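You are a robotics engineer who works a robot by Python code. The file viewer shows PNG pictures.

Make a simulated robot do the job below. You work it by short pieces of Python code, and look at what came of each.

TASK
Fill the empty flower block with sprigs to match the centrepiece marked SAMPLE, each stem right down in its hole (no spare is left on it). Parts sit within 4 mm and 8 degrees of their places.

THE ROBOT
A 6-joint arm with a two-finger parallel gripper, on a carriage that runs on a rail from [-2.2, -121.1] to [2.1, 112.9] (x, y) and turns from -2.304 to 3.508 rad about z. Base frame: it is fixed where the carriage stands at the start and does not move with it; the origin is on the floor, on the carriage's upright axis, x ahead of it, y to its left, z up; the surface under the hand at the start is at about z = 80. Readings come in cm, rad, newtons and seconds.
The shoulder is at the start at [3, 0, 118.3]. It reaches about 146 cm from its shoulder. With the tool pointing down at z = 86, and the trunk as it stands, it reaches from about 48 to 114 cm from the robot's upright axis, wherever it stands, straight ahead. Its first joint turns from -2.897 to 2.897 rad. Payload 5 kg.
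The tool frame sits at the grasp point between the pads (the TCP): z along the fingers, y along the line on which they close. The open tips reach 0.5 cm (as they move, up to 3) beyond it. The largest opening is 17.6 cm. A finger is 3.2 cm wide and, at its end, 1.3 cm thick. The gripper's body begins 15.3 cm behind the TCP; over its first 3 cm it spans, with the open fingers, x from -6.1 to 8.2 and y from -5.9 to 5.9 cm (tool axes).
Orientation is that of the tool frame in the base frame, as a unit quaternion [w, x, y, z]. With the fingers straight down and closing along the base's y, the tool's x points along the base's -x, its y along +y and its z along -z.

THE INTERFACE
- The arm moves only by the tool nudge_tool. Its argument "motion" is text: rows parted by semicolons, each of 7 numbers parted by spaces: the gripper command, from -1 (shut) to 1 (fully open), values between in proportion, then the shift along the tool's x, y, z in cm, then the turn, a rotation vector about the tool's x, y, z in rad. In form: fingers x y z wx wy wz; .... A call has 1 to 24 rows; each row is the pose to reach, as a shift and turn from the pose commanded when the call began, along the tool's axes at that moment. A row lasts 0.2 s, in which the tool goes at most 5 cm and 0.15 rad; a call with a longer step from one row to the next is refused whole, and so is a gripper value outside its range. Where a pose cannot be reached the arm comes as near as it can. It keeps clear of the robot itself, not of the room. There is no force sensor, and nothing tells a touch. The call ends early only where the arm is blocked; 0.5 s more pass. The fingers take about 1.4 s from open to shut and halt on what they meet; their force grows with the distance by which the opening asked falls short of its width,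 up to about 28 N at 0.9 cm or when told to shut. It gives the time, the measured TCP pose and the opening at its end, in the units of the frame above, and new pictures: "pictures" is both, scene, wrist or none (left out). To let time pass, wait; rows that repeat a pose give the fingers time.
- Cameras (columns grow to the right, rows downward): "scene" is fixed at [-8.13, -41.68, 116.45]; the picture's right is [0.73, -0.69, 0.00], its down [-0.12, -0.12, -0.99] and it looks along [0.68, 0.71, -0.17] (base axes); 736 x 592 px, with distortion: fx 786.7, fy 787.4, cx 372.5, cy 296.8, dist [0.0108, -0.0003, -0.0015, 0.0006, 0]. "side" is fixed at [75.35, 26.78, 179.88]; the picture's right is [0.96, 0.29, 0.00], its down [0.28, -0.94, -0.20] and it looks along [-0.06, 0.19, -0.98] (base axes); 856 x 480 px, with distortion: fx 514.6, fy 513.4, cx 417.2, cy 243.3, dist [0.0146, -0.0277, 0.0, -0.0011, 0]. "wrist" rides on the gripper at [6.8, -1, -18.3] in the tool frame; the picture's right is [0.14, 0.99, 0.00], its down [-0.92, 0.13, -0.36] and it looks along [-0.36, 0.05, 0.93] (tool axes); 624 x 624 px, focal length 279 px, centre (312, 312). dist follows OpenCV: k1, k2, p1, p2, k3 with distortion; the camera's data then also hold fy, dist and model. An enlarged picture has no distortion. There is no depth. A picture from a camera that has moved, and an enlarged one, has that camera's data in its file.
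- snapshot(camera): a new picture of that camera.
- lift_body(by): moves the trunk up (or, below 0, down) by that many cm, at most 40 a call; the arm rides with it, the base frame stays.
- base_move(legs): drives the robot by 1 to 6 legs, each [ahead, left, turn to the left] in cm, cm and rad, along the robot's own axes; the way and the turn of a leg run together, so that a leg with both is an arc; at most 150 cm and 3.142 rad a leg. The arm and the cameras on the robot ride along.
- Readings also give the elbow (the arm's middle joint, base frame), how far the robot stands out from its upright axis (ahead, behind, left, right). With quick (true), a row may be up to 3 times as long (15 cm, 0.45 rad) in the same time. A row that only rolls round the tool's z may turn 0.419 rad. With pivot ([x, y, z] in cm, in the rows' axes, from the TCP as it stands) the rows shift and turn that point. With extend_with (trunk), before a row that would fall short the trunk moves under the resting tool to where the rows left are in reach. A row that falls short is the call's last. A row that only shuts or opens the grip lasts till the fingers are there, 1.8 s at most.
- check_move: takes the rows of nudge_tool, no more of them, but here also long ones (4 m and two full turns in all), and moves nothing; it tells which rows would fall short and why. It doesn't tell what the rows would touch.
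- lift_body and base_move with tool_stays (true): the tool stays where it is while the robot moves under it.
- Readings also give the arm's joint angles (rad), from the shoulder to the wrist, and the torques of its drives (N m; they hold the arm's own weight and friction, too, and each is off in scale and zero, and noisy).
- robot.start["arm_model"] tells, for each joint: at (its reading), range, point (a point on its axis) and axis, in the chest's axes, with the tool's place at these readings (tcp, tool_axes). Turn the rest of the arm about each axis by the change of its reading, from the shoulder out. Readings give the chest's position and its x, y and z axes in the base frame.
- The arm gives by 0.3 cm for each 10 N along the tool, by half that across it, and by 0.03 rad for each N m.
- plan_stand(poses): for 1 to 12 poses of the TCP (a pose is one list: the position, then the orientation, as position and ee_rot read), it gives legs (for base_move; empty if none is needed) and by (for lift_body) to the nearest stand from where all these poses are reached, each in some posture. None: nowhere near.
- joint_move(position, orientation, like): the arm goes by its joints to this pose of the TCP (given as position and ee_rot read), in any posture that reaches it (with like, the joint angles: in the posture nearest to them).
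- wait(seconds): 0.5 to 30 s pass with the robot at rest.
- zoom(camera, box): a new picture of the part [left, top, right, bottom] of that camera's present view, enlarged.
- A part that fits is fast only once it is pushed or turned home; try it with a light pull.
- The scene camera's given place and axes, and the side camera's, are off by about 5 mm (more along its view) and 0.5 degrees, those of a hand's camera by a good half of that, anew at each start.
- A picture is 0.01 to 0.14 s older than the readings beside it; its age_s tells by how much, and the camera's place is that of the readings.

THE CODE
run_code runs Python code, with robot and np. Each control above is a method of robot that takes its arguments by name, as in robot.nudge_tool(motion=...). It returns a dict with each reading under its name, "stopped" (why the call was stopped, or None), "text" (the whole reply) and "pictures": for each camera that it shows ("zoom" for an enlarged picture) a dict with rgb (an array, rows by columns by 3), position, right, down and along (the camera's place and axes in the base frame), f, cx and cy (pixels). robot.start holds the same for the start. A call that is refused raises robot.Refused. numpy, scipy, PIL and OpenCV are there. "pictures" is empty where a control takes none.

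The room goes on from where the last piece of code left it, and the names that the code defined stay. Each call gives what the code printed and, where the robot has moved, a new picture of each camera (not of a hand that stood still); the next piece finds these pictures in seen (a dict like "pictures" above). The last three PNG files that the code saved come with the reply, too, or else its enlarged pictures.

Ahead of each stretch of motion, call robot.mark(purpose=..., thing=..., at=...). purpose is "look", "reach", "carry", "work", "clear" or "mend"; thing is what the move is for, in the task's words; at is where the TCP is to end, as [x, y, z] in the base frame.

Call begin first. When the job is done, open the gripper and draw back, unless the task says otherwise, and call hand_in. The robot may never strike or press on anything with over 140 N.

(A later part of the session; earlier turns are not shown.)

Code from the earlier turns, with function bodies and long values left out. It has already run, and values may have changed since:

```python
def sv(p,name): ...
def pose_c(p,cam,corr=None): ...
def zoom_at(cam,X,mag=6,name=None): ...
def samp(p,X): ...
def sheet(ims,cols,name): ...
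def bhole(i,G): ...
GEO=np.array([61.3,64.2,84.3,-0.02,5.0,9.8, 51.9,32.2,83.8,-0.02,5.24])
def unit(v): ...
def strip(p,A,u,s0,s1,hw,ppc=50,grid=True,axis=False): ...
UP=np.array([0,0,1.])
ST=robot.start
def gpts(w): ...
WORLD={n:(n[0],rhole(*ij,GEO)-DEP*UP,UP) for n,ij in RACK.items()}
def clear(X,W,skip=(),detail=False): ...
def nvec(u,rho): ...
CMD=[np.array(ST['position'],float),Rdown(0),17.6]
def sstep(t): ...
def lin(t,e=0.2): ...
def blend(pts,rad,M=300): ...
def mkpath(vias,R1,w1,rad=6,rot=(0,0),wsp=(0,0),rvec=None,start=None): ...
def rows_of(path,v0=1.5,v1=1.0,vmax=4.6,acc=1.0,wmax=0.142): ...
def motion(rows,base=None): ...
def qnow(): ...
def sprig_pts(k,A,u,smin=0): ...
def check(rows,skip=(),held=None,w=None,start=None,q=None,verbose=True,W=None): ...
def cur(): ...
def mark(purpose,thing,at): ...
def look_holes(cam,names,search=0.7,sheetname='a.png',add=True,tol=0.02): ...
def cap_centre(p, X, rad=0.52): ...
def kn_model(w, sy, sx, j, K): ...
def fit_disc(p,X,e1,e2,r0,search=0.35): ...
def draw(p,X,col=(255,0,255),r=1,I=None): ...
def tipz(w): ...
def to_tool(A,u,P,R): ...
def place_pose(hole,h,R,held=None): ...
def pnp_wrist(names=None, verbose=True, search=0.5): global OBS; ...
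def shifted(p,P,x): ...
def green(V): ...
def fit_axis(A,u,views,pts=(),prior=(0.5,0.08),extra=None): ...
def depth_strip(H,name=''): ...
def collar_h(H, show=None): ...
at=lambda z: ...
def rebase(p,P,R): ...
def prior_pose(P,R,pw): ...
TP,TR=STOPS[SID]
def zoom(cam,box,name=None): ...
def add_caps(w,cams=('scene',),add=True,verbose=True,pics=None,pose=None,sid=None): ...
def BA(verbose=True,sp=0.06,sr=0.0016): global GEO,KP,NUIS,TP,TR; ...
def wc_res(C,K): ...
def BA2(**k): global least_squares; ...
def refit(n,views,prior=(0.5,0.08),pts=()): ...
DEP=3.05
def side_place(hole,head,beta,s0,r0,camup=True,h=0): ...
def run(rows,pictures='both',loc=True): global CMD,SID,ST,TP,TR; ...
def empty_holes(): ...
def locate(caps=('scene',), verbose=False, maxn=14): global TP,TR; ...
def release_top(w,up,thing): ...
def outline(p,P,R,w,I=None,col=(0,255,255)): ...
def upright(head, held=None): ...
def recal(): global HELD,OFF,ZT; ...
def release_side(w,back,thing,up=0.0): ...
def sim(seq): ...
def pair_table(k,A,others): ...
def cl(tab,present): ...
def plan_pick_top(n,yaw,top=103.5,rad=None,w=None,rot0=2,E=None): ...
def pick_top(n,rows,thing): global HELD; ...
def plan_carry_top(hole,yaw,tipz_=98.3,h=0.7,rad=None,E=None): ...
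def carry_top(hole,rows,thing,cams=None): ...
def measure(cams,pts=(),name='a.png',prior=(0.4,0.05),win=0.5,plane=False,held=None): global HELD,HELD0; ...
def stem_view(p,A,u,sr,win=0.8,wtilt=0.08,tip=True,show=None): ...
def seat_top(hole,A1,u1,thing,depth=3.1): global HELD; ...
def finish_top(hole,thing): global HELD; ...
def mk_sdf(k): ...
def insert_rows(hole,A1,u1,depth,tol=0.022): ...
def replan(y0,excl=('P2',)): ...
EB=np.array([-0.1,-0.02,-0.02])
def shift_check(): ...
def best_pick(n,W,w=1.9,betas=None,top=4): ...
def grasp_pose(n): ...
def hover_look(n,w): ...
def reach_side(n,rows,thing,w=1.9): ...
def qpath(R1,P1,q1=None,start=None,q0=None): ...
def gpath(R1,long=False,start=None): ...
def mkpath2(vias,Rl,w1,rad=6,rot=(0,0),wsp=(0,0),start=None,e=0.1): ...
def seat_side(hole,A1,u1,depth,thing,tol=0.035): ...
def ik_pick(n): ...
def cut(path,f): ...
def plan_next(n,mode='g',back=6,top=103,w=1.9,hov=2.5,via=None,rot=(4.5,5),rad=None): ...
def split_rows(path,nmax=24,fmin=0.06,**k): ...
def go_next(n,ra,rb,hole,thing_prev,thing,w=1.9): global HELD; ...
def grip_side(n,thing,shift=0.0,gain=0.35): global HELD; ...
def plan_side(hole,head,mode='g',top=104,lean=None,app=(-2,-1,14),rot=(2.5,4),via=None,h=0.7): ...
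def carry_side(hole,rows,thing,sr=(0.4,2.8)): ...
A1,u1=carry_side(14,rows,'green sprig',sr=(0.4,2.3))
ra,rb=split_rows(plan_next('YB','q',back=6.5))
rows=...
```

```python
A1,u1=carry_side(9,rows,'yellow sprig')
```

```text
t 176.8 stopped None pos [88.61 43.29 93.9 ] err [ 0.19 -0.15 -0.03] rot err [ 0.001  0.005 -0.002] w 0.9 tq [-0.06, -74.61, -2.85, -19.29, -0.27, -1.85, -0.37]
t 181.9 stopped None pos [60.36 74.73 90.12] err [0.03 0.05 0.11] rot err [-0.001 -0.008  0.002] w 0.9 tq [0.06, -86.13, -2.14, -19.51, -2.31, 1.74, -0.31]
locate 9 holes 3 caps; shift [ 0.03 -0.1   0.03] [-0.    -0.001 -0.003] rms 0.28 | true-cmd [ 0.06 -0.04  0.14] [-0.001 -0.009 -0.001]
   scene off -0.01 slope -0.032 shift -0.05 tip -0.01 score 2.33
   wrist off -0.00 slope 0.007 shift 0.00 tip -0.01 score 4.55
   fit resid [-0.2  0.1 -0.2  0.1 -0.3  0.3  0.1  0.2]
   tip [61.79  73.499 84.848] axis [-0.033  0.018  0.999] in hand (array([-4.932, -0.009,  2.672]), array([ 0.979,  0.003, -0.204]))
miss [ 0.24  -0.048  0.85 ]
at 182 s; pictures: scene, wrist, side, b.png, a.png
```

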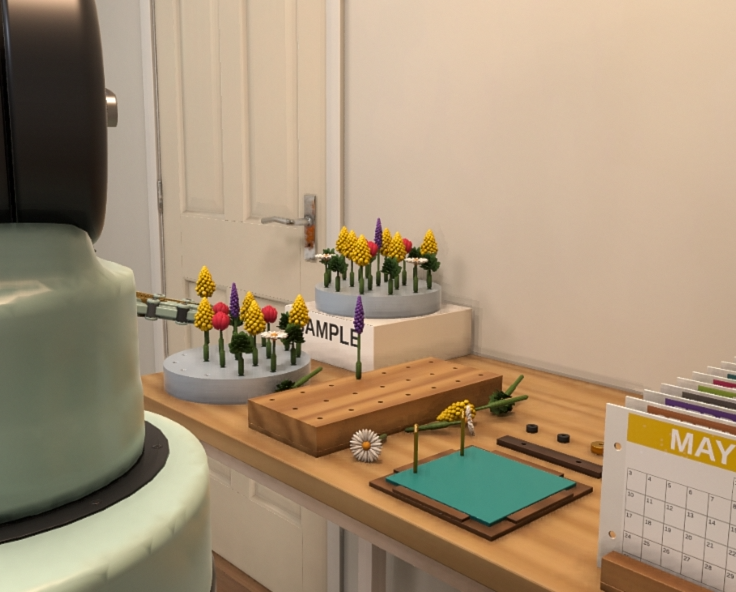

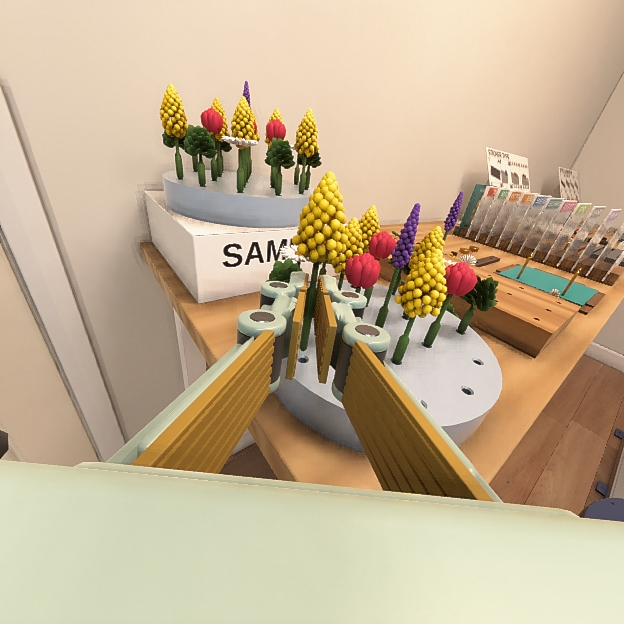

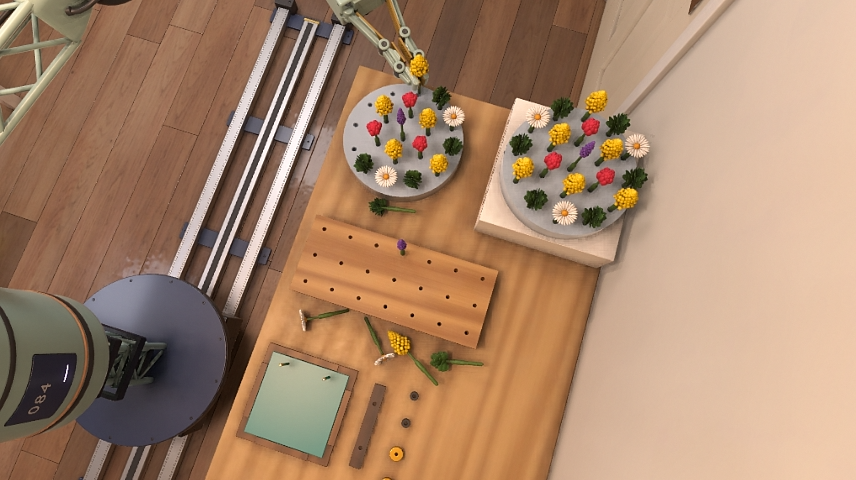

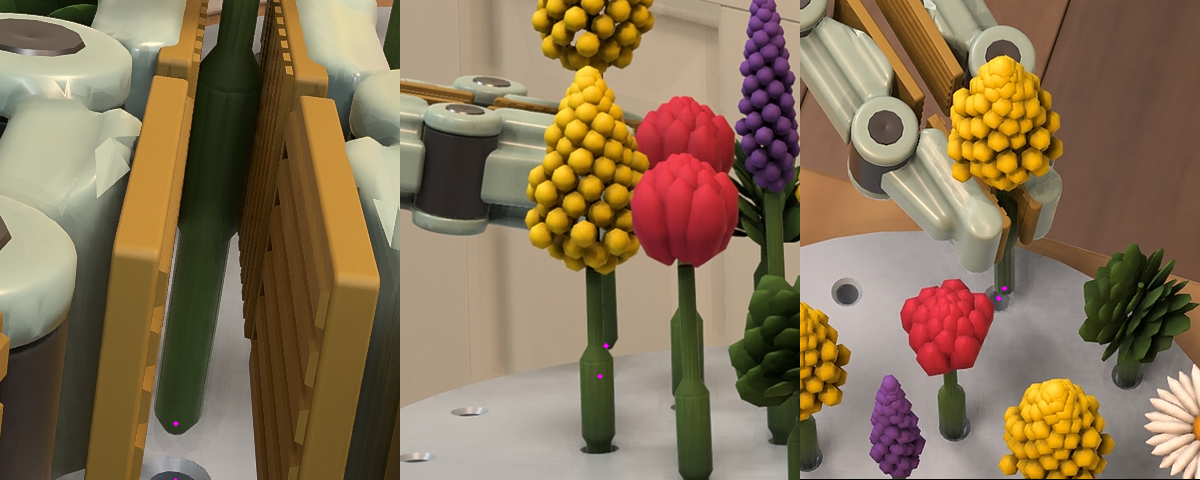

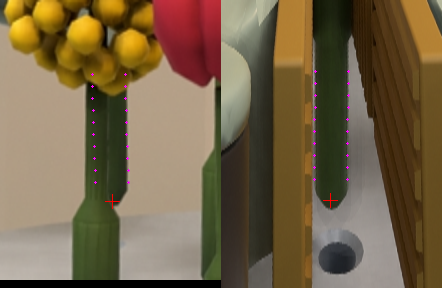

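```python
A=TP+TR@HELD0[1];u=TR@HELD0[2]; print(A-bhole(9,GEO),u)
sheet([strip(zoom_at(c,A+7*u,5.5),A,u,-1,14.5,2.4,ppc=45,axis=True) for c in('scene','side')],2,'b.png')
A1,u1=measure((('side',(0.4,2.6),True),('wrist',(0.4,2.8),True)),plane=True,win=0.3,held=HELD0,prior=(0.2,0.012)); print('miss',A1-bhole(9,GEO))
```

```text
[ 0.207 -0.031  0.873] [-0.009  0.001  1.   ]
   side off 0.01 slope 0.000 shift -0.03 tip -0.02 score 2.24
   wrist off -0.00 slope 0.006 shift 0.00 tip -0.01 score 4.55
   fit resid [ 0.  -0.1 -0.   0.2 -0.3  0.   0.   0.1]
   tip [61.769 73.514 84.855] axis [-0.009 -0.001  1.   ] in hand (array([-4.929, -0.006,  2.646]), array([ 0.985,  0.002, -0.174]))
miss [ 0.22  -0.033  0.857]
at 182 s; pictures: b.png, a.png
```

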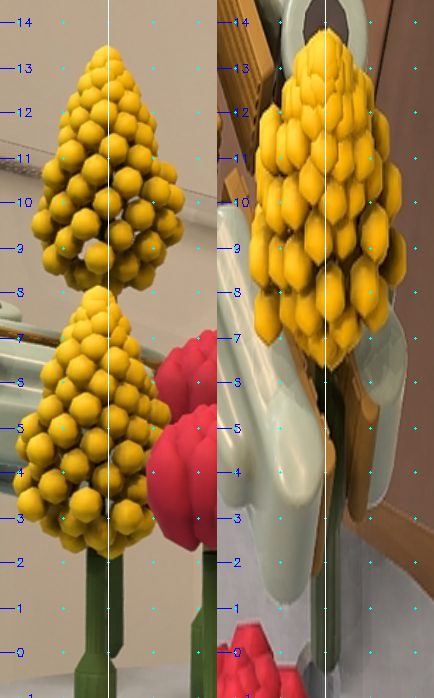

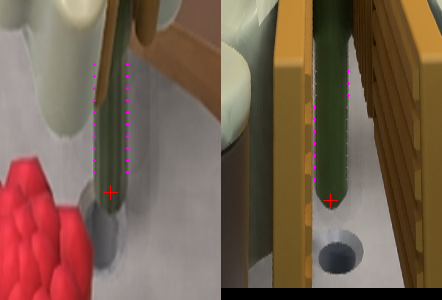

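```python
seat_side(9,A1,u1,2.95,'yellow sprig')
WORLD['B9']=('Y',bhole(9,GEO)-DEP*UP,UP)
print(ik_pick('GB'))
for mode in 'gq':
    ra,rb=split_rows(plan_next('GB',mode,back=6.5,top=104)); print(mode,len(ra),len(rb)); check(ra+rb,skip=('GB',),start=(CMD[0],CMD[1],2.0))
```

```text
7 rows; hand: B2:1.8 B2:1.9 B8:1.9 B8:1.7 block:1.1 block:0.6 block:0.2
  q end [-1.25  1.44  0.94 -1.18  1.7  -0.71] limit margin [1.61 0.62 0.9  1.68 0.3  2.28] max dq [0.   0.01 0.01 0.01 0.01 0.  ]
t 183.7 stopped None pos [60.17 74.69 86.23] err [ 0.01 -0.02  0.02] rot err [ 0.002 -0.001  0.   ] w 0.9 tq [-2.53, -84.71, -1.71, -17.06, -1.22, 1.74, -0.21]
[-0.143  0.883  1.898  1.434  0.41  -1.481]
turn 158 deg, way 100 cm
g 3 24
27 rows; hand: block:0.3 block:0.6 block:1.2 B9:2.9 B9:3.8 B9:4.7 B9:5.4 B9:6.1 B0:5.8 B0:4.0 B0:4.2 B5:5.9 B0:6.5 S12:6.5 P2:4.8 P2:4.1 P2:4.7 S13:6.3 rack:16.9 P2:8.8 rack:17.4 posts:15.2 DB:5.9 YA:5.0 YA:2.6 YA:2.0 YA:2.0
  q end [-0.13  0.85  1.91  1.38  0.42 -1.44] limit margin [1.56 0.61 0.61 1.48 0.19 1.56] max dq [0.1  0.09 0.11 0.32 0.12 0.25]
turn 192 deg, way 100 cm
q 6 24
30 rows; hand: block:0.3 block:0.7 block:2.5 B9:3.7 B9:4.8 B9:5.5 B9:5.5 B9:5.7 B0:6.5 B0:4.2 B0:3.7 B0:4.5 S11:6.1 S11:6.1 S11:6.1 P2:4.7 P2:4.1 P2:4.3 P2:5.6 P2:7.7 P2:8.7 P2:8.6 wall:16.6 posts:17.6 posts:14.8 DB:5.9 YA:5.0 YA:2.6 YA:2.0 YA:2.0
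  q end [-0.13  0.85  1.91  1.38  0.42 -1.44] limit margin [1.56 0.61 0.61 1.48 0.1  1.56] max dq [0.08 0.05 0.09 0.18 0.13 0.11]
at 184 s; pictures: scene, wrist, side, b.png
```

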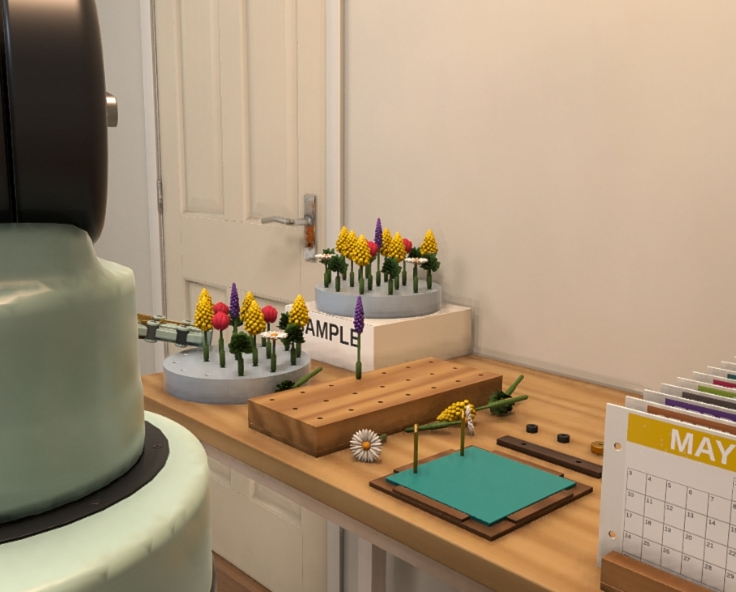

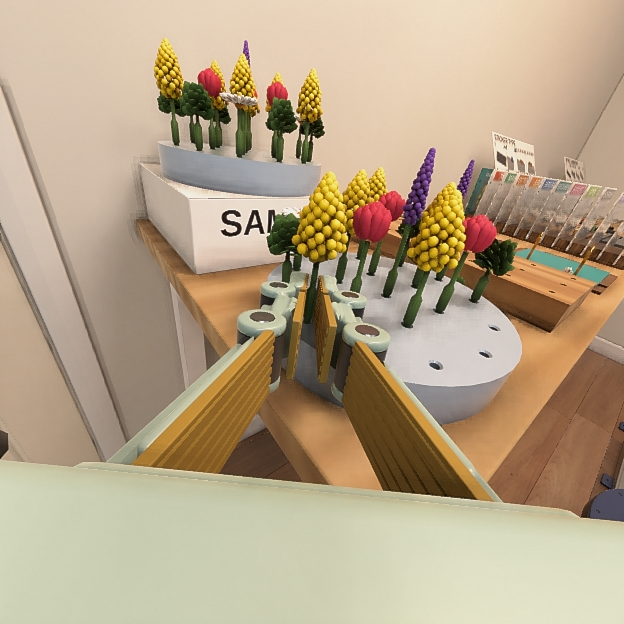

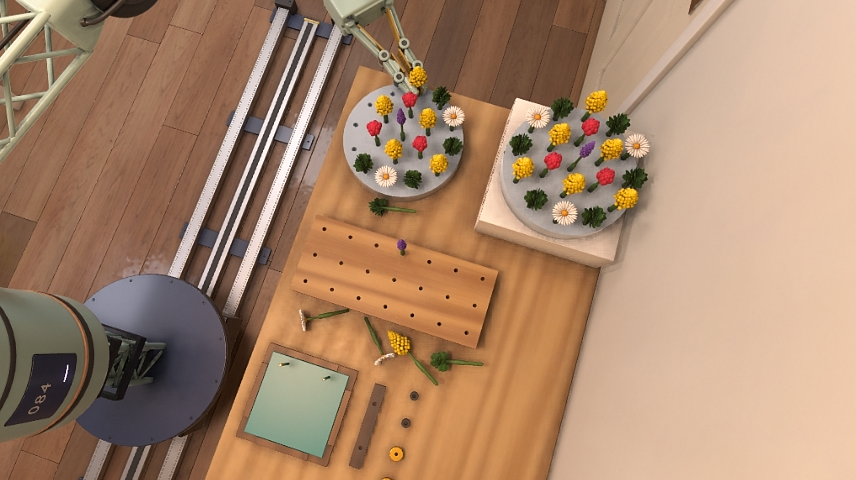

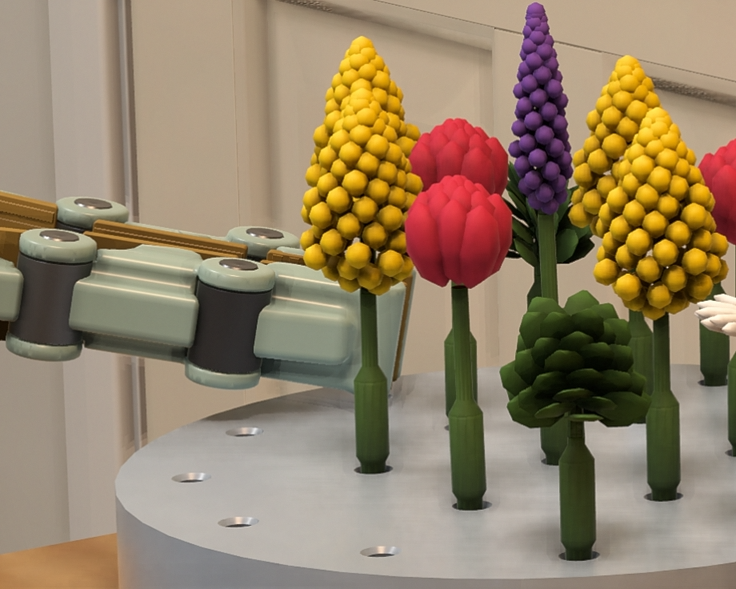

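```python
def apex_h(H,k='Y'):
    p=zoom_at('scene',H+8*UP,6); o,_=pose_c(p,'scene'); w=unit(np.cross(H-o,UP))
    ss=np.arange(8,12.5,0.02); ws=np.arange(-0.7,0.7,0.03); V=samp(p,H+ss[:,None,None]*UP+ws[None,:,None]*w)
    m=((V[...,0]-V[...,2])>110).sum(1)>2; return float(ss[np.nonzero(m)[0][-1]])
ra,rb=split_rows(plan_next('GB','g',back=6.5,top=104))
P,R,_=CMD; mark('clear','yellow sprig',ra[-1][0]); run([(P,R,2.0)]+ra); HELD=None
ha=apex_h(bhole(9,GEO)); print('apex',ha,'others',apex_h(bhole(17,GEO)),apex_h(bhole(1,GEO)))
sv(zoom_at('wrist',bhole(9,GEO)+4*UP,4),'b.png')
assert abs(ha-10.5)<0.2
reach_side('GB',rb,'green sprig')
```

```text
turn 158 deg, way 100 cm
t 185.4 stopped None pos [55.98 78.3  87.67] err [-0.02  0.12 -0.04] rot err [0.003 0.002 0.002] w 2.04 tq [-0.56, -86.11, -1.5, -19.05, -2.2, 1.49, -0.21]
apex 10.479999999999947 others 10.439999999999948 10.459999999999948
t 190.7 stopped None pos [82.41 23.98 86.77] err [-0.33  0.11  0.07] rot err [-0.003  0.003  0.001] w 1.92 tq [-0.76, -65.96, -2.99, -13.94, 0.16, -0.13, -0.11]
locate 11 holes 4 caps; shift [0.03 0.   0.02] [-0.     0.001  0.001] rms 0.31 | true-cmd [-0.3   0.11  0.09] [-0.003  0.004  0.002]
at 191 s; pictures: scene, wrist, side, b.png, a.png
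```

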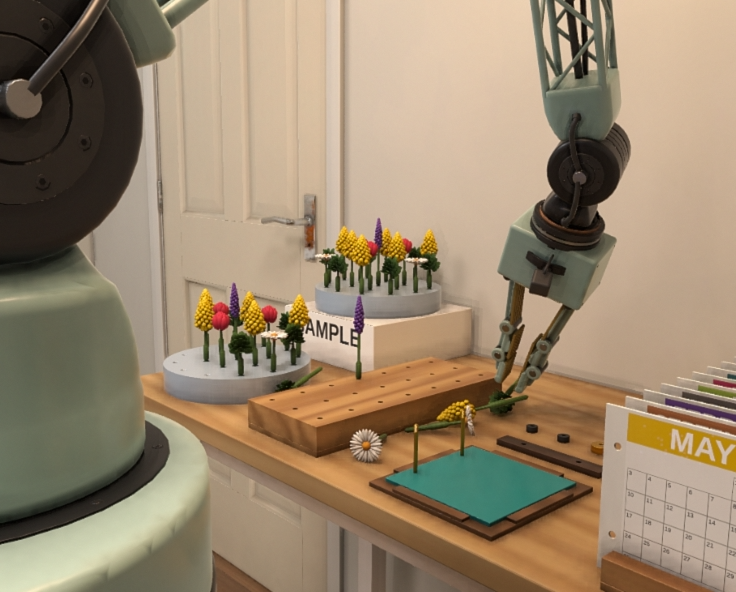

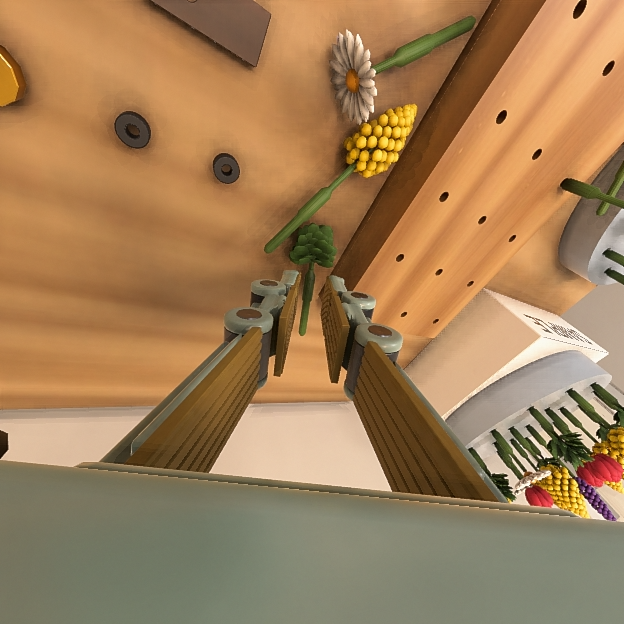

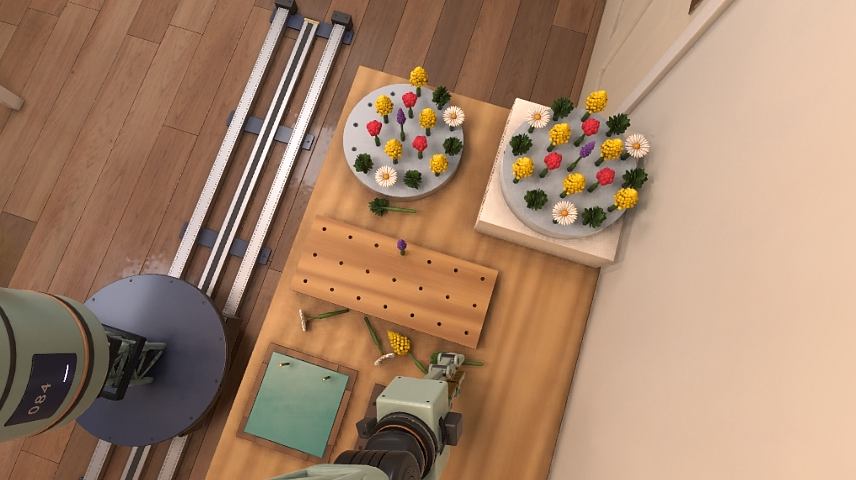

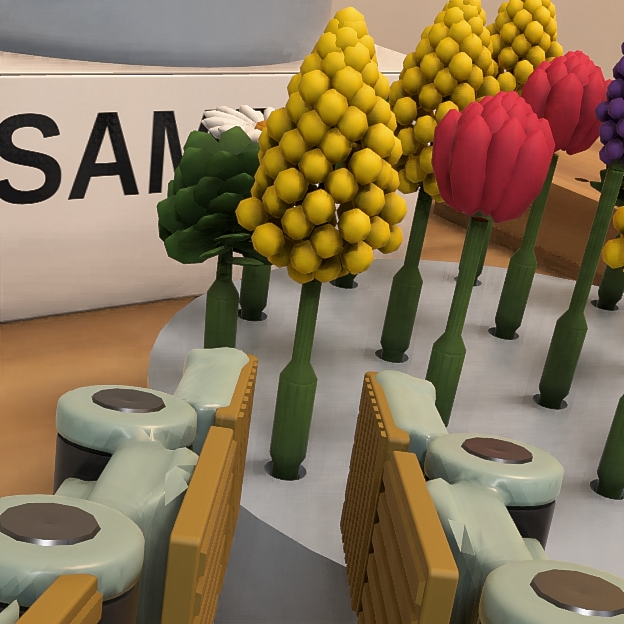

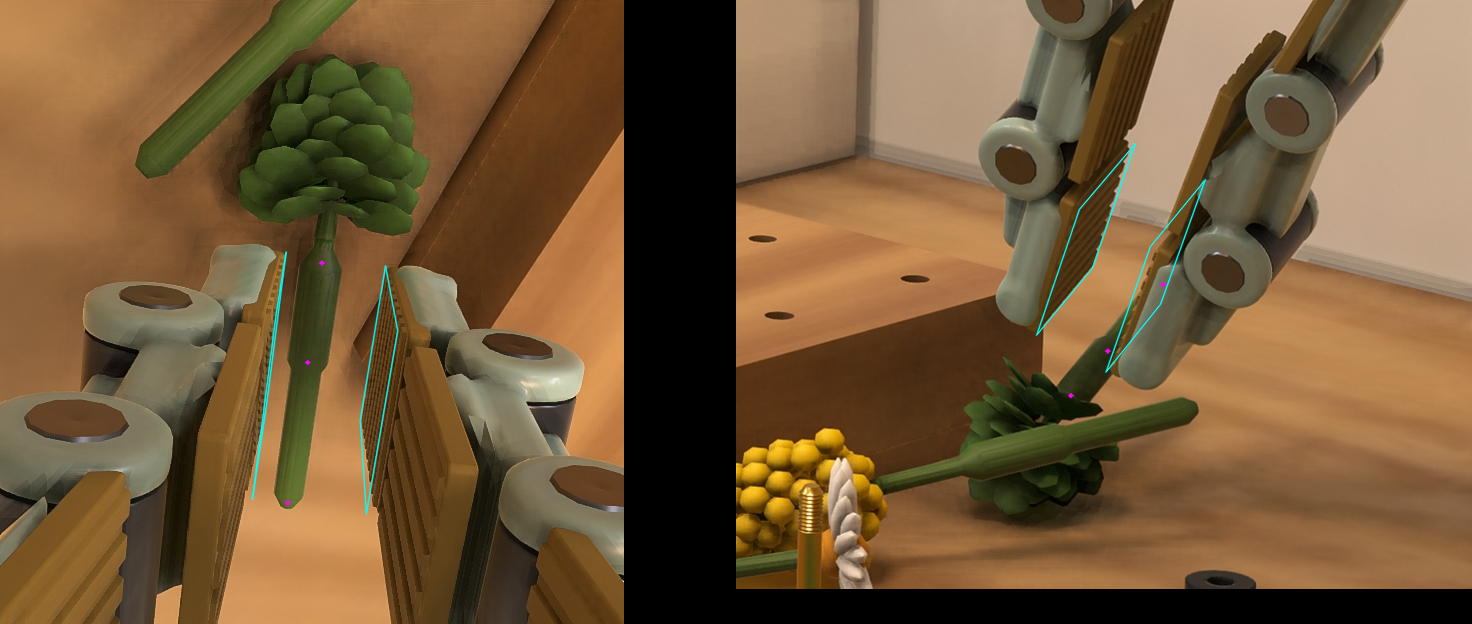

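```python
import inspect
grip_side('GB','green sprig')
print(ST['grip_width'])
for hd in (-35,-45):
    print(hd); rows=plan_side(10,hd,'g')
```

```text
3 rows; hand: rack:1.5 rack:0.9 rack:0.7
  q end [-0.14  0.88  1.9   1.43  0.41 -1.48] limit margin [2.72 1.18 0.65 1.43 1.59 1.52] max dq [0.   0.02 0.01 0.03 0.   0.03]
t 192.2 stopped None pos [83.21 24.94 84.61] err [-0.13  0.04  0.14] rot err [-0.     0.001 -0.001] w 0.87 tq [0.37, -66.47, -1.2, -14.54, 0.47, 0.22, -0.3]
locate 11 holes 4 caps; shift [-0.07  0.06  0.02] [ 0.001 -0.     0.001] rms 0.18 | true-cmd [-0.2   0.1   0.16] [ 0.     0.001 -0.   ]
before centring [-4.343 -0.122  2.148] [ 0.999 -0.    -0.035]
0.87
-35
turn 165 deg, way 90 cm
27 rows; hand: YA:1.6 YA:2.3 YA:3.0 YA:5.5 DB:6.0 YA:7.5 rack:16.1 P2:8.4 P2:8.8 S13:6.3 S13:6.2 S11:6.1 P2:4.2 P2:3.7 P2:4.6 B0:6.2 B0:6.2 B0:6.3 B5:6.2 B0:4.9 B0:4.8 B3:5.2 B3:4.5 B3:3.4 B9:2.2 B9:1.8 B9:1.6
  held: YA:0.3 YA:0.0 YA:1.6 YA:4.4 YA:6.9 YA:7.7 posts:14.9 posts:16.3 posts:16.8 P2:8.5 P2:8.6 P2:6.2 P2:3.9 P2:3.6 P2:4.8 P2:6.7 B5:6.6 B5:4.6 B0:3.9 B0:2.9 B0:3.4 B3:3.2 B3:3.8 B3:3.6 B9:3.3 block:1.9 block:0.7
  q end [-1.31  1.39  1.13 -1.26  1.74 -0.59] limit margin [1.55 0.67 0.64 1.43 0.25 1.53] max dq [0.1  0.07 0.05 0.3  0.1  0.22]
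split 4 23
-45
turn 159 deg, way 90 cm
26 rows; hand: YA:1.6 YA:2.3 YA:3.0 YA:5.5 DB:6.0 DB:7.7 rack:16.2 P2:8.5 P2:8.8 S15:6.2 S3:6.2 P2:5.4 P2:3.7 P2:3.8 P2:5.7 B0:6.2 B0:6.2 B0:6.2 B0:5.1 B0:4.7 B3:5.3 B3:4.7 B9:3.5 B9:2.1 B9:1.7 B9:1.4
  held: YA:0.3 YA:0.0 YA:1.6 YA:4.4 YA:7.0 YA:7.7 posts:15.2 posts:16.4 P2:8.5 P2:8.6 P2:8.3 P2:5.1 P2:3.5 P2:3.8 P2:6.0 P2:7.7 B5:5.1 B5:4.2 B0:2.8 B0:3.0 B3:3.2 B3:3.6 B3:3.7 B9:3.3 block:1.9 block:0.7
  q end [-1.28  1.47  0.89 -1.18  1.89 -0.71] limit margin [1.57 0.59 0.64 1.43 0.11 1.53] max dq [0.1  0.08 0.07 0.29 0.11 0.22]
split 4 22
at 192 s; pictures: scene, wrist, side, a.png
```

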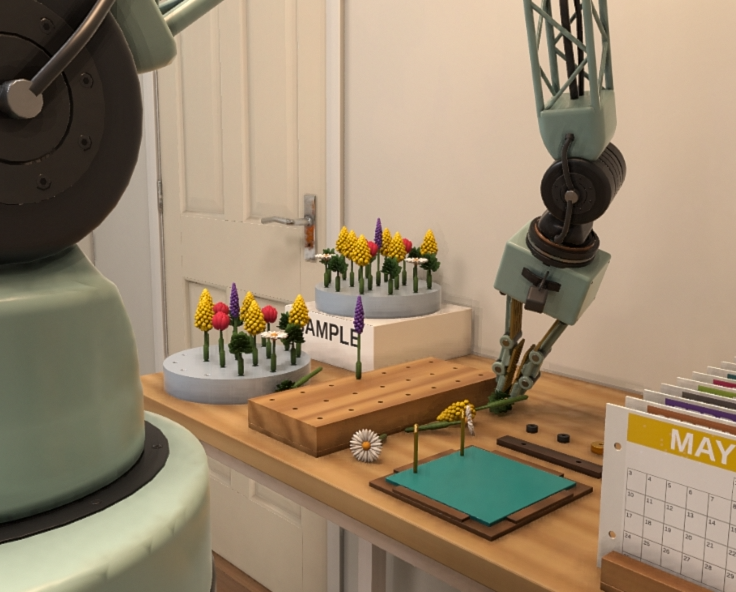

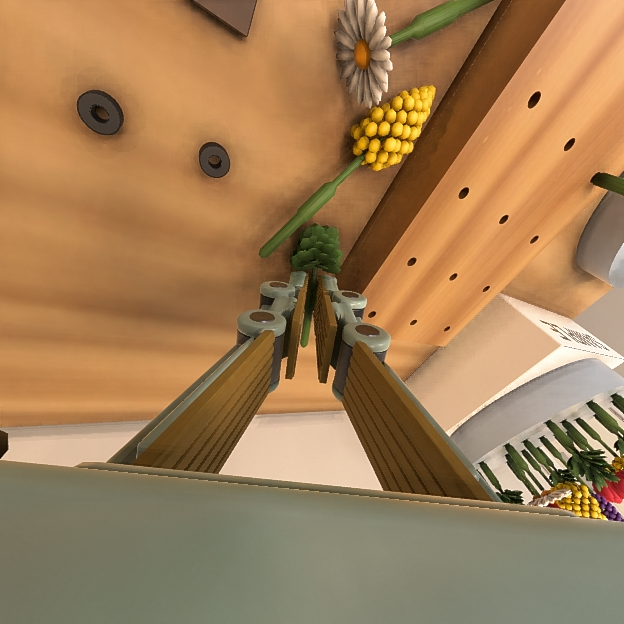

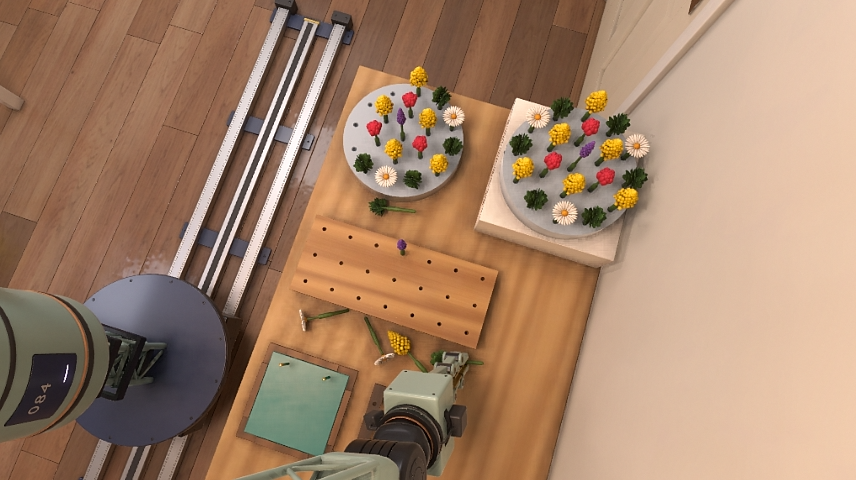

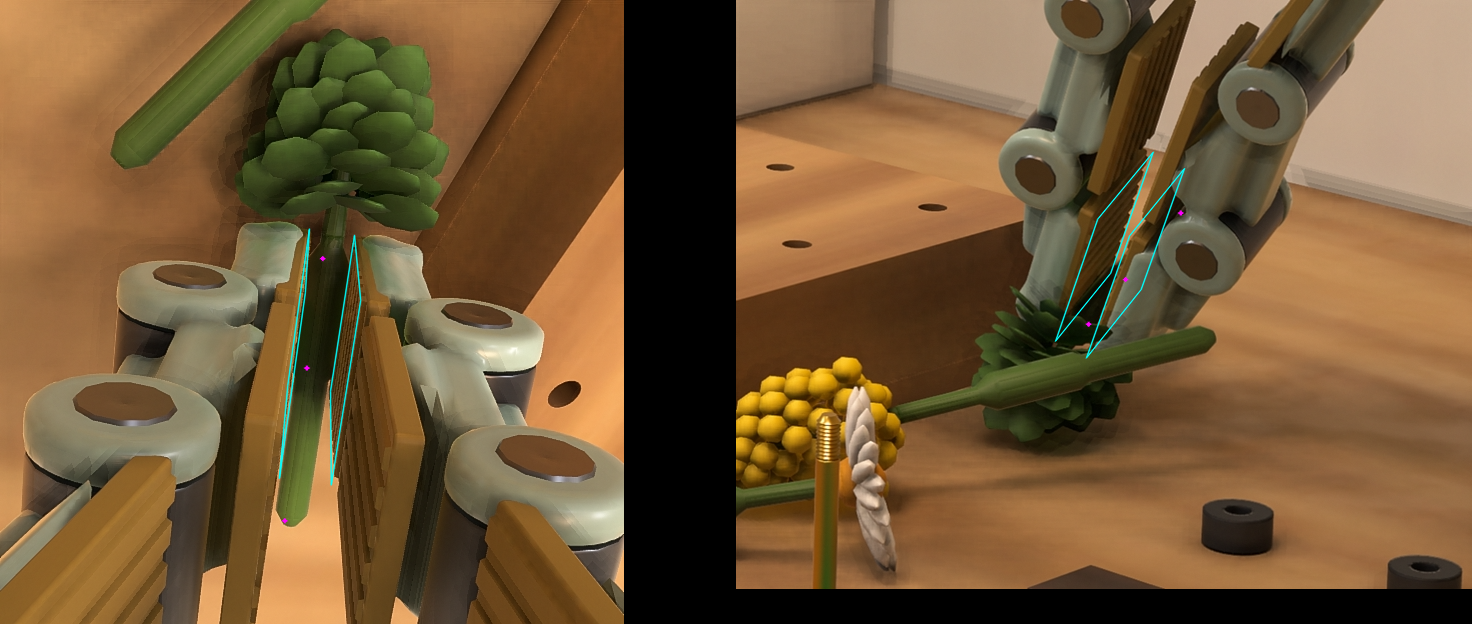

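```python
print(CMD[0],CMD[1].round(2),WORLD['YA'])
for lean in ((0,0),(1,-2),(2,-3),(3,-1)):
    print(lean); rows=plan_side(10,-35,'g',lean=np.array(lean,float))
```

```text
[83.345 24.904 84.47 ] [[-0.93 -0.3   0.21]
 [-0.19  0.88  0.43]
 [-0.32  0.36 -0.88]] ('Y', array([80.935, 20.793, 83.502]), array([-0.857,  0.495, -0.143]))
(0, 0)
turn 165 deg, way 82 cm
27 rows; hand: rack:1.2 rack:2.2 rack:4.2 rack:6.7 YA:7.5 P2:7.4 P2:7.9 S15:6.1 S15:6.2 S15:6.2 S11:6.2 P2:5.3 P2:5.0 P2:5.3 S13:6.2 B0:6.3 B0:6.2 B5:5.9 B0:5.0 B0:4.5 B0:4.7 B3:5.0 B3:4.4 B3:3.4 B9:2.2 B9:1.8 B9:1.6
  held: table:0.5 YA:1.3 YA:3.1 YA:5.4 YA:7.6 P2:7.4 P2:7.6 P2:8.0 P2:8.3 P2:8.5 S14:6.6 P2:5.6 P2:4.8 P2:4.9 P2:6.0 B17:6.4 B5:5.8 B0:4.4 B0:2.3 B0:2.0 B0:3.5 B3:3.4 B3:4.0 B3:3.6 B9:3.3 block:1.9 block:0.7
  q end [-1.31  1.39  1.13 -1.26  1.74 -0.59] limit margin [1.55 0.67 0.67 1.43 0.25 1.53] max dq [0.08 0.06 0.04 0.29 0.09 0.23]
split 4 23
(1, -2)
turn 165 deg, way 84 cm
27 rows; hand: rack:1.3 rack:2.5 rack:4.5 YA:6.9 YA:7.6 YA:7.7 P2:7.9 P2:8.4 S15:6.2 S15:6.2 S11:6.2 P2:5.7 P2:4.9 P2:5.0 S11:6.1 B0:6.2 B0:6.2 B5:6.0 B0:5.2 B0:4.5 B0:4.6 B3:5.0 B3:4.5 B3:3.4 B9:2.2 B9:1.8 B9:1.6
  held: table:0.5 YA:1.2 YA:2.9 YA:5.1 YA:7.4 YA:7.7 P2:7.9 P2:8.0 P2:8.3 P2:8.5 P2:8.2 P2:6.2 P2:5.0 P2:4.9 P2:5.7 B17:6.6 B5:6.1 B5:4.7 B0:2.5 B0:2.0 B0:3.3 B3:3.3 B3:4.0 B3:3.6 B9:3.3 block:1.9 block:0.7
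  q end [-1.31  1.39  1.13 -1.26  1.74 -0.59] limit margin [1.55 0.67 0.67 1.43 0.25 1.53] max dq [0.08 0.06 0.04 0.28 0.09 0.22]
split 4 23
(2, -3)
turn 165 deg, way 85 cm
27 rows; hand: rack:1.4 rack:2.6 rack:4.8 YA:7.0 YA:7.7 YA:7.7 P2:7.9 P2:8.5 S15:6.2 S15:6.2 S11:6.2 S11:6.1 P2:5.0 P2:5.0 S11:6.1 B0:6.2 B0:6.2 B5:6.2 B0:5.3 B0:4.5 B0:4.6 B3:5.0 B3:4.5 B3:3.4 B9:2.2 B9:1.8 B9:1.6
  held: table:0.5 YA:1.2 YA:2.8 YA:5.0 YA:7.4 YA:7.7 P2:7.9 P2:8.1 P2:8.4 P2:8.5 P2:8.6 S14:6.5 P2:5.2 P2:5.0 P2:5.5 B17:6.7 B17:6.2 B5:4.8 B0:2.6 B0:2.0 B0:3.2 B3:3.3 B3:3.9 B3:3.6 B9:3.3 block:1.9 block:0.7
  q end [-1.31  1.39  1.13 -1.26  1.74 -0.59] limit margin [1.55 0.67 0.67 1.43 0.25 1.53] max dq [0.08 0.06 0.04 0.27 0.09 0.21]
split 4 23
(3, -1)
turn 165 deg, way 84 cm
27 rows; hand: rack:1.3 rack:2.3 rack:4.4 rack:6.9 YA:7.7 P2:7.4 P2:7.9 P2:8.4 S15:6.2 S15:6.2 S11:6.2 S11:6.1 P2:5.4 P2:5.5 S11:6.1 B0:6.2 B0:6.2 B5:6.1 B0:5.1 B0:4.3 B0:4.5 B3:5.0 B3:4.5 B3:3.4 B9:2.2 B9:1.8 B9:1.6
  held: table:0.5 YA:1.5 YA:3.1 YA:5.4 YA:7.7 YA:7.7 P2:7.7 P2:8.0 P2:8.3 P2:8.5 S15:6.1 S14:6.5 P2:5.3 P2:5.2 P2:5.9 B17:6.2 B17:5.8 B0:4.8 B0:2.4 B0:1.9 B0:3.2 B3:3.4 B3:4.0 B3:3.6 B9:3.3 block:1.9 block:0.7
  q end [-1.31  1.39  1.13 -1.26  1.74 -0.59] limit margin [1.55 0.67 0.67 1.43 0.25 1.53] max dq [0.08 0.06 0.05 0.27 0.09 0.21]
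split 4 23
at 192 s; pictures: none, as the robot has not moved
```

```python
rows=plan_side(10,-35,'g',lean=np.array((1,-2.)),top=104.5)
A1,u1=carry_side(10,rows,'green sprig',sr=(0.4,2.3))
```

```text
turn 165 deg, way 85 cm
27 rows; hand: rack:1.3 rack:2.5 rack:4.6 YA:7.0 YA:7.6 YA:7.7 P2:8.0 P2:8.6 S15:6.3 S15:6.3 S11:6.3 P2:6.1 P2:5.1 P2:5.2 S11:6.1 B0:6.2 B0:6.2 B5:6.2 B0:5.3 B0:4.5 B0:4.7 B3:5.0 B3:4.5 B3:3.4 B9:2.2 B9:1.8 B9:1.6
  held: table:0.5 YA:1.2 YA:2.9 YA:5.2 YA:7.5 YA:7.7 P2:7.9 P2:8.1 P2:8.5 P2:8.7 P2:8.8 P2:6.6 P2:5.3 P2:5.2 P2:5.8 B17:6.8 B5:6.3 B5:4.9 B0:2.6 B0:2.1 B0:3.4 B3:3.4 B3:4.0 B3:3.6 B9:3.3 block:1.9 block:0.7
  q end [-1.31  1.39  1.13 -1.26  1.74 -0.59] limit margin [1.55 0.67 0.67 1.43 0.25 1.53] max dq [0.08 0.06 0.04 0.28 0.09 0.22]
split 4 23
t 193.6 stopped None pos [83.98 23.62 94.3 ] err [ 0.15 -0.32 -0.01] rot err [ 0.002 -0.004 -0.002] w 0.87 tq [1.54, -63.87, -2.35, -18.15, 0.32, -1.06, -0.27]
t 198.7 stopped None pos [55.16 73.21 88.92] err [ 0.06 -0.28 -0.21] rot err [ 0.002 -0.001  0.001] w 0.87 tq [0.03, -82.98, -1.95, -15.92, -1.65, 1.87, -0.24]
locate 9 holes 4 caps; shift [-0.02 -0.09  0.13] [-0.    -0.001  0.001] rms 0.23 | true-cmd [ 0.04 -0.37 -0.08] [ 0.001 -0.001  0.002]
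   scene off 0.13 slope 0.000 shift 0.00 tip -0.13 score 4.60
   wrist off -0.01 slope -0.000 shift -0.00 tip -0.02 score 4.51
   fit resid [ 0.1 -0.   0.4  0.   0.1 -0.4 -0.1 -0. ]
   tip [56.891 71.909 84.521] axis [-0.003 -0.001  1.   ] in hand (array([-4.454, -0.004,  2.285]), array([ 0.999,  0.001, -0.036]))
miss [ 0.26  -0.413  0.523]
at 199 s; pictures: scene, wrist, side, b.png, a.png
```

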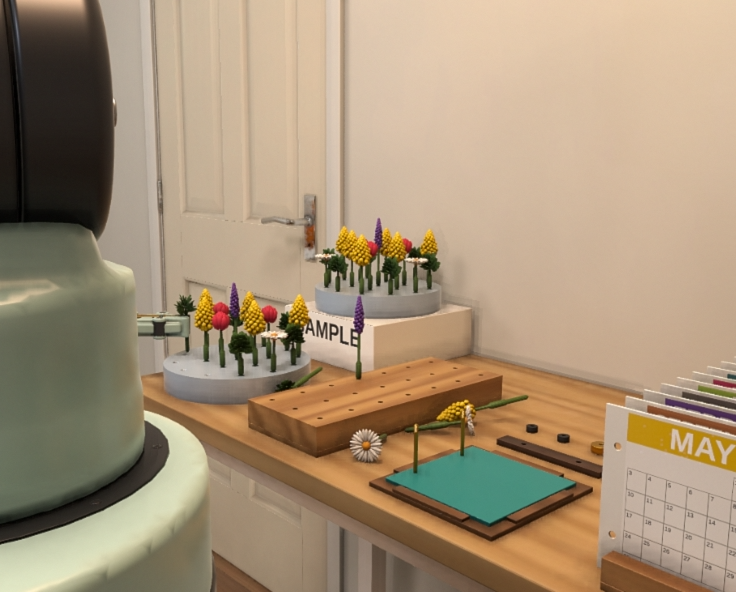

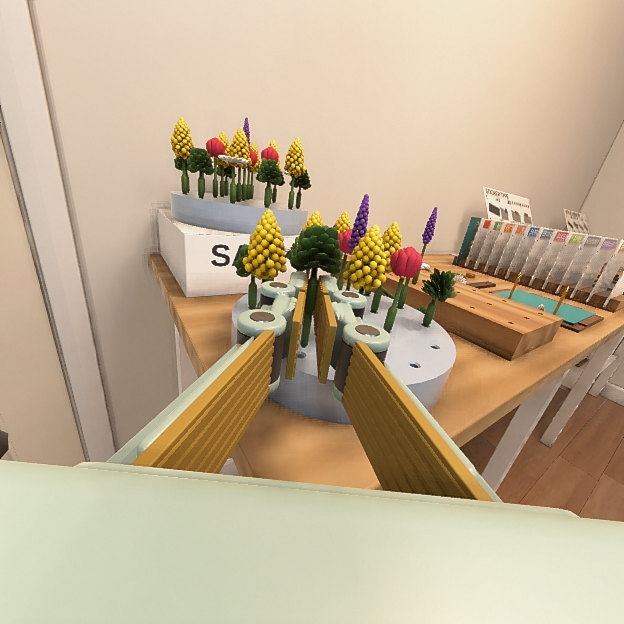

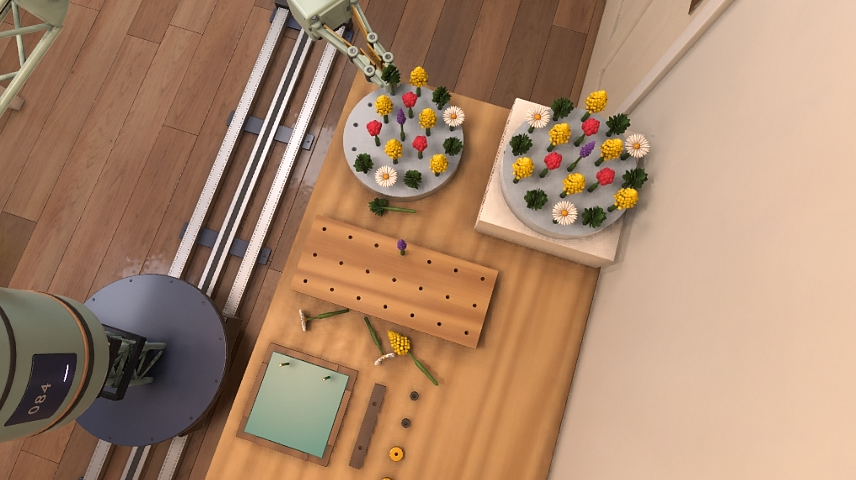

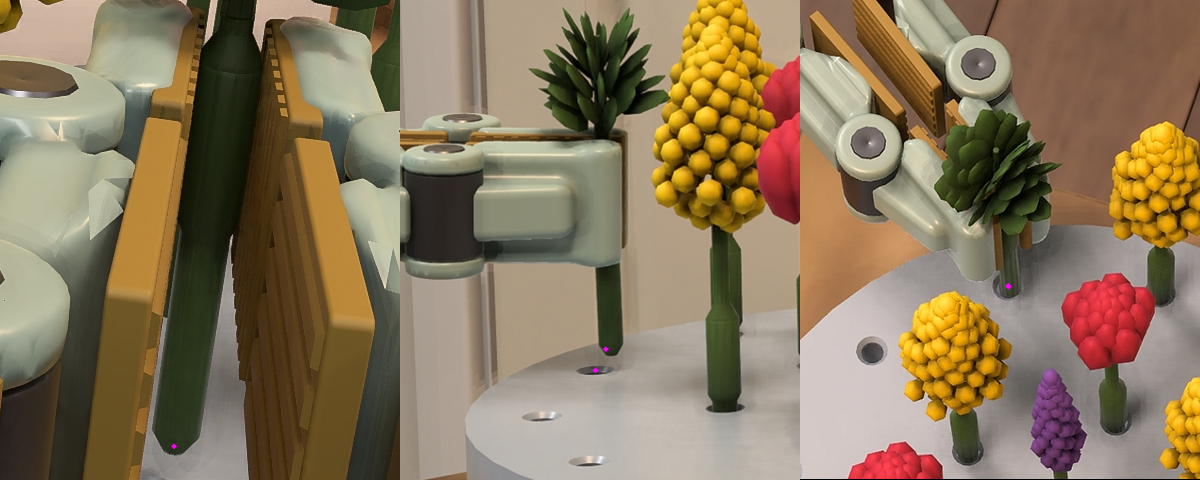

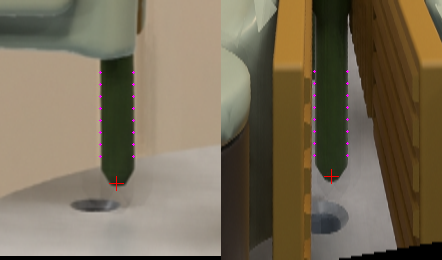

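```python
print(EB)
rows=insert_rows(10,A1,u1,2.45,0.035)
for r in rows: print((r[0]-CMD[0]).round(2))
```

```text
[-0.1  -0.02 -0.02]
[-0.22  0.34 -0.12]
[-0.22  0.34 -0.52]
[-0.22  0.34 -1.02]
[-0.22  0.34 -1.72]
[-0.22  0.34 -2.45]
[-0.22  0.34 -2.97]
at 199 s; pictures: none, as the robot has not moved
```

```python
seat_side(10,A1,u1,2.45,'green sprig')
WORLD['B10']=('G',bhole(10,GEO)-DEP*UP,UP)
for mode in 'glq':
    print('==',mode)
    try:
        ra,rb=split_rows(plan_next('YA',mode,back=6.5,top=104)); check(ra+rb,skip=('YA',),start=(CMD[0],CMD[1],2.0))
    except Exception as e: print('fail',e)
```

```text
6 rows; hand: B9:1.7 B9:1.8 B9:1.9 block:1.7 block:1.0 block:0.5
  q end [-1.31  1.43  1.09 -1.26  1.74 -0.59] limit margin [1.55 0.63 1.05 1.6  0.26 2.41] max dq [0.   0.01 0.02 0.   0.01 0.01]
t 200.3 stopped None pos [54.86 73.55 86.24] err [-0.02 -0.28  0.08] rot err [-0.001 -0.002 -0.   ] w 0.87 tq [-6.01, -83.13, -2.39, -16.51, -1.69, 1.28, -0.11]
== g
turn 177 deg, way 89 cm
29 rows; hand: B10:-0.5 B10:0.3 block:1.9 B10:3.8 B10:4.3 B10:5.1 B1:6.1 B1:6.8 B0:7.7 B3:7.4 B3:7.0 B0:6.9 B0:6.6 B0:6.6 B0:6.6 B0:6.4 B0:6.2 P2:6.0 P2:4.8 P2:4.8 P2:6.0 S11:5.9 S12:6.1 S13:6.1 DC:5.9 DC:5.5 DC:3.2 DC:2.4 DC:2.3
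  q end [-0.46  0.8   2.03 -1.29  0.33  2.22] limit margin [1.49 0.61 0.51 1.57 0.02 0.78] max dq [0.06 0.05 0.08 0.18 0.14 0.23]
== l
turn 183 deg, way 89 cm
29 rows; hand: B10:-0.5 block:0.6 block:2.6 B10:4.0 B10:4.6 B10:6.0 B1:6.2 B1:7.2 B0:7.8 B3:7.0 B3:6.5 B0:5.8 B0:6.0 B0:6.5 B5:7.2 B5:8.2 P2:7.6 P2:5.8 P2:5.3 P2:5.2 P2:6.1 P2:7.5 P2:7.9 P2:7.5 DC:5.9 DC:5.5 DC:3.3 DC:2.4 DC:2.3
  q end [-0.46  0.8   2.03 -1.29  0.33 -4.06] limit margin [ 1.47  0.61  0.21  0.58  0.22 -1.22] max dq [0.08 0.08 0.15 0.32 0.12 0.48]
== q
turn 186 deg, way 89 cm
29 rows; hand: B10:-0.5 block:0.6 block:2.9 B10:4.2 B10:5.0 B1:6.3 B1:7.3 B0:8.0 B3:7.5 B3:6.6 B3:6.4 B0:6.0 B0:6.2 B5:6.6 B5:7.3 B0:8.7 P2:7.6 P2:6.0 P2:4.9 P2:5.0 P2:6.1 S12:6.2 S13:6.1 S13:6.1 DC:5.9 DC:5.5 DC:3.3 DC:2.4 DC:2.3
  q end [-0.46  0.8   2.03 -1.29  0.33  2.22] limit margin [1.49 0.61 0.5  1.57 0.21 0.78] max dq [0.07 0.07 0.09 0.09 0.07 0.15]
at 200 s; pictures: scene, wrist, side, b.png
```

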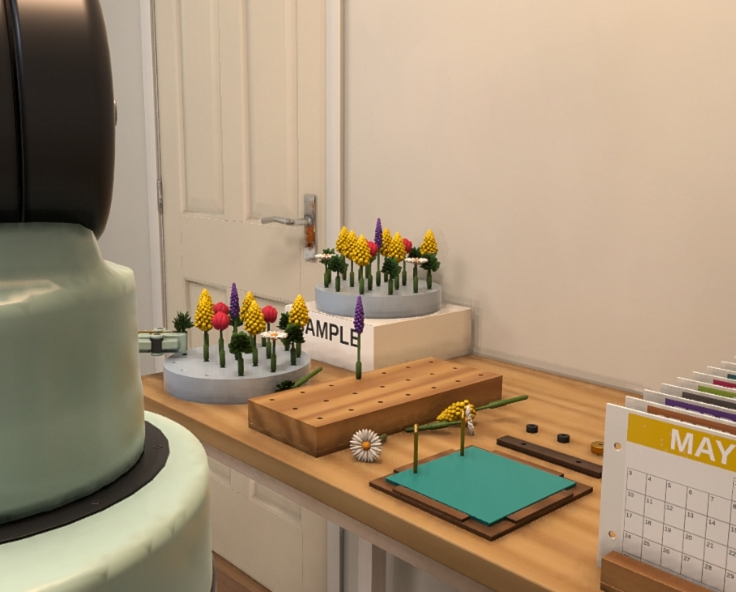

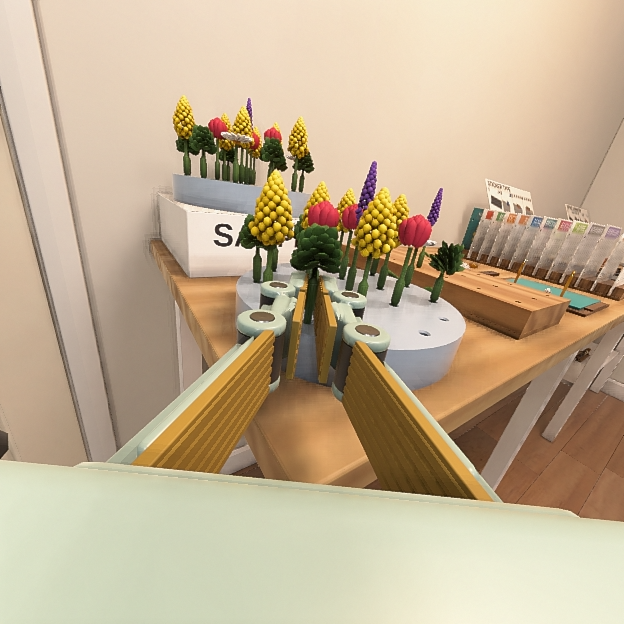

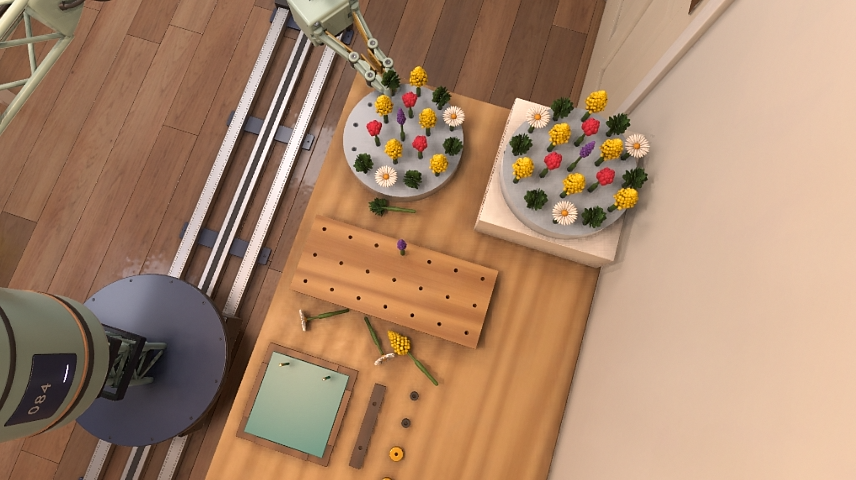

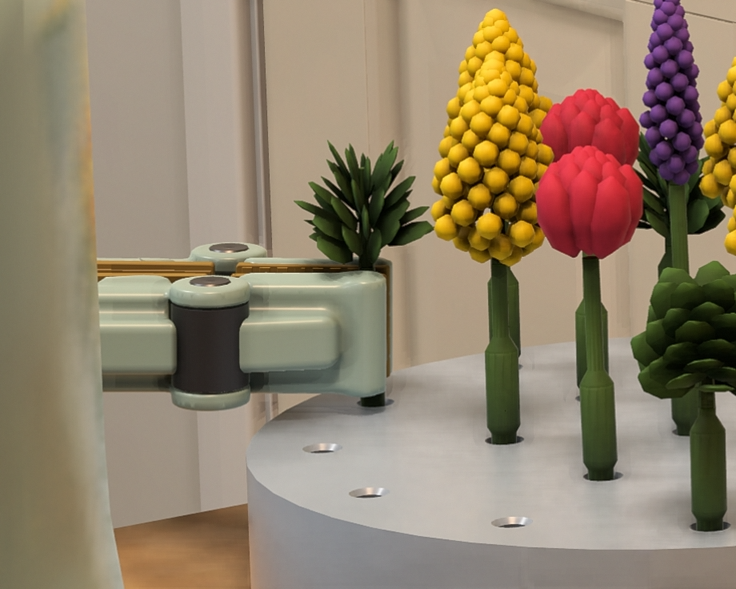

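```python
ra,rb=split_rows(plan_next('YA','q',back=6.5,top=104))
go_next('YA',ra,rb,10,'green sprig','yellow sprig')
```

```text
turn 186 deg, way 89 cm
t 202.3 stopped None pos [49.68 77.49 94.93] err [ 0.12 -0.06 -0.09] rot err [0.002 0.001 0.005] w 2.03 tq [0.68, -86.99, -1.93, -16.13, -2.1, 1.48, -0.22]
depth (array([-0.007, -0.013, -3.05 ]), np.float64(0.16))
t 207.6 stopped None pos [75.15 24.17 86.45] err [-0.18  0.06 -0.08] rot err [ 0.001 -0.001 -0.003] w 1.92 tq [-0.37, -61.28, -2.9, -13.09, -0.03, -0.29, -0.53]
locate 10 holes 4 caps; shift [-0.02 -0.06  0.04] [ 0.     0.001 -0.   ] rms 0.26 | true-cmd [-0.19 -0.   -0.04] [ 0.001  0.    -0.003]
at 208 s; pictures: scene, wrist, side, b.png, a.png
```

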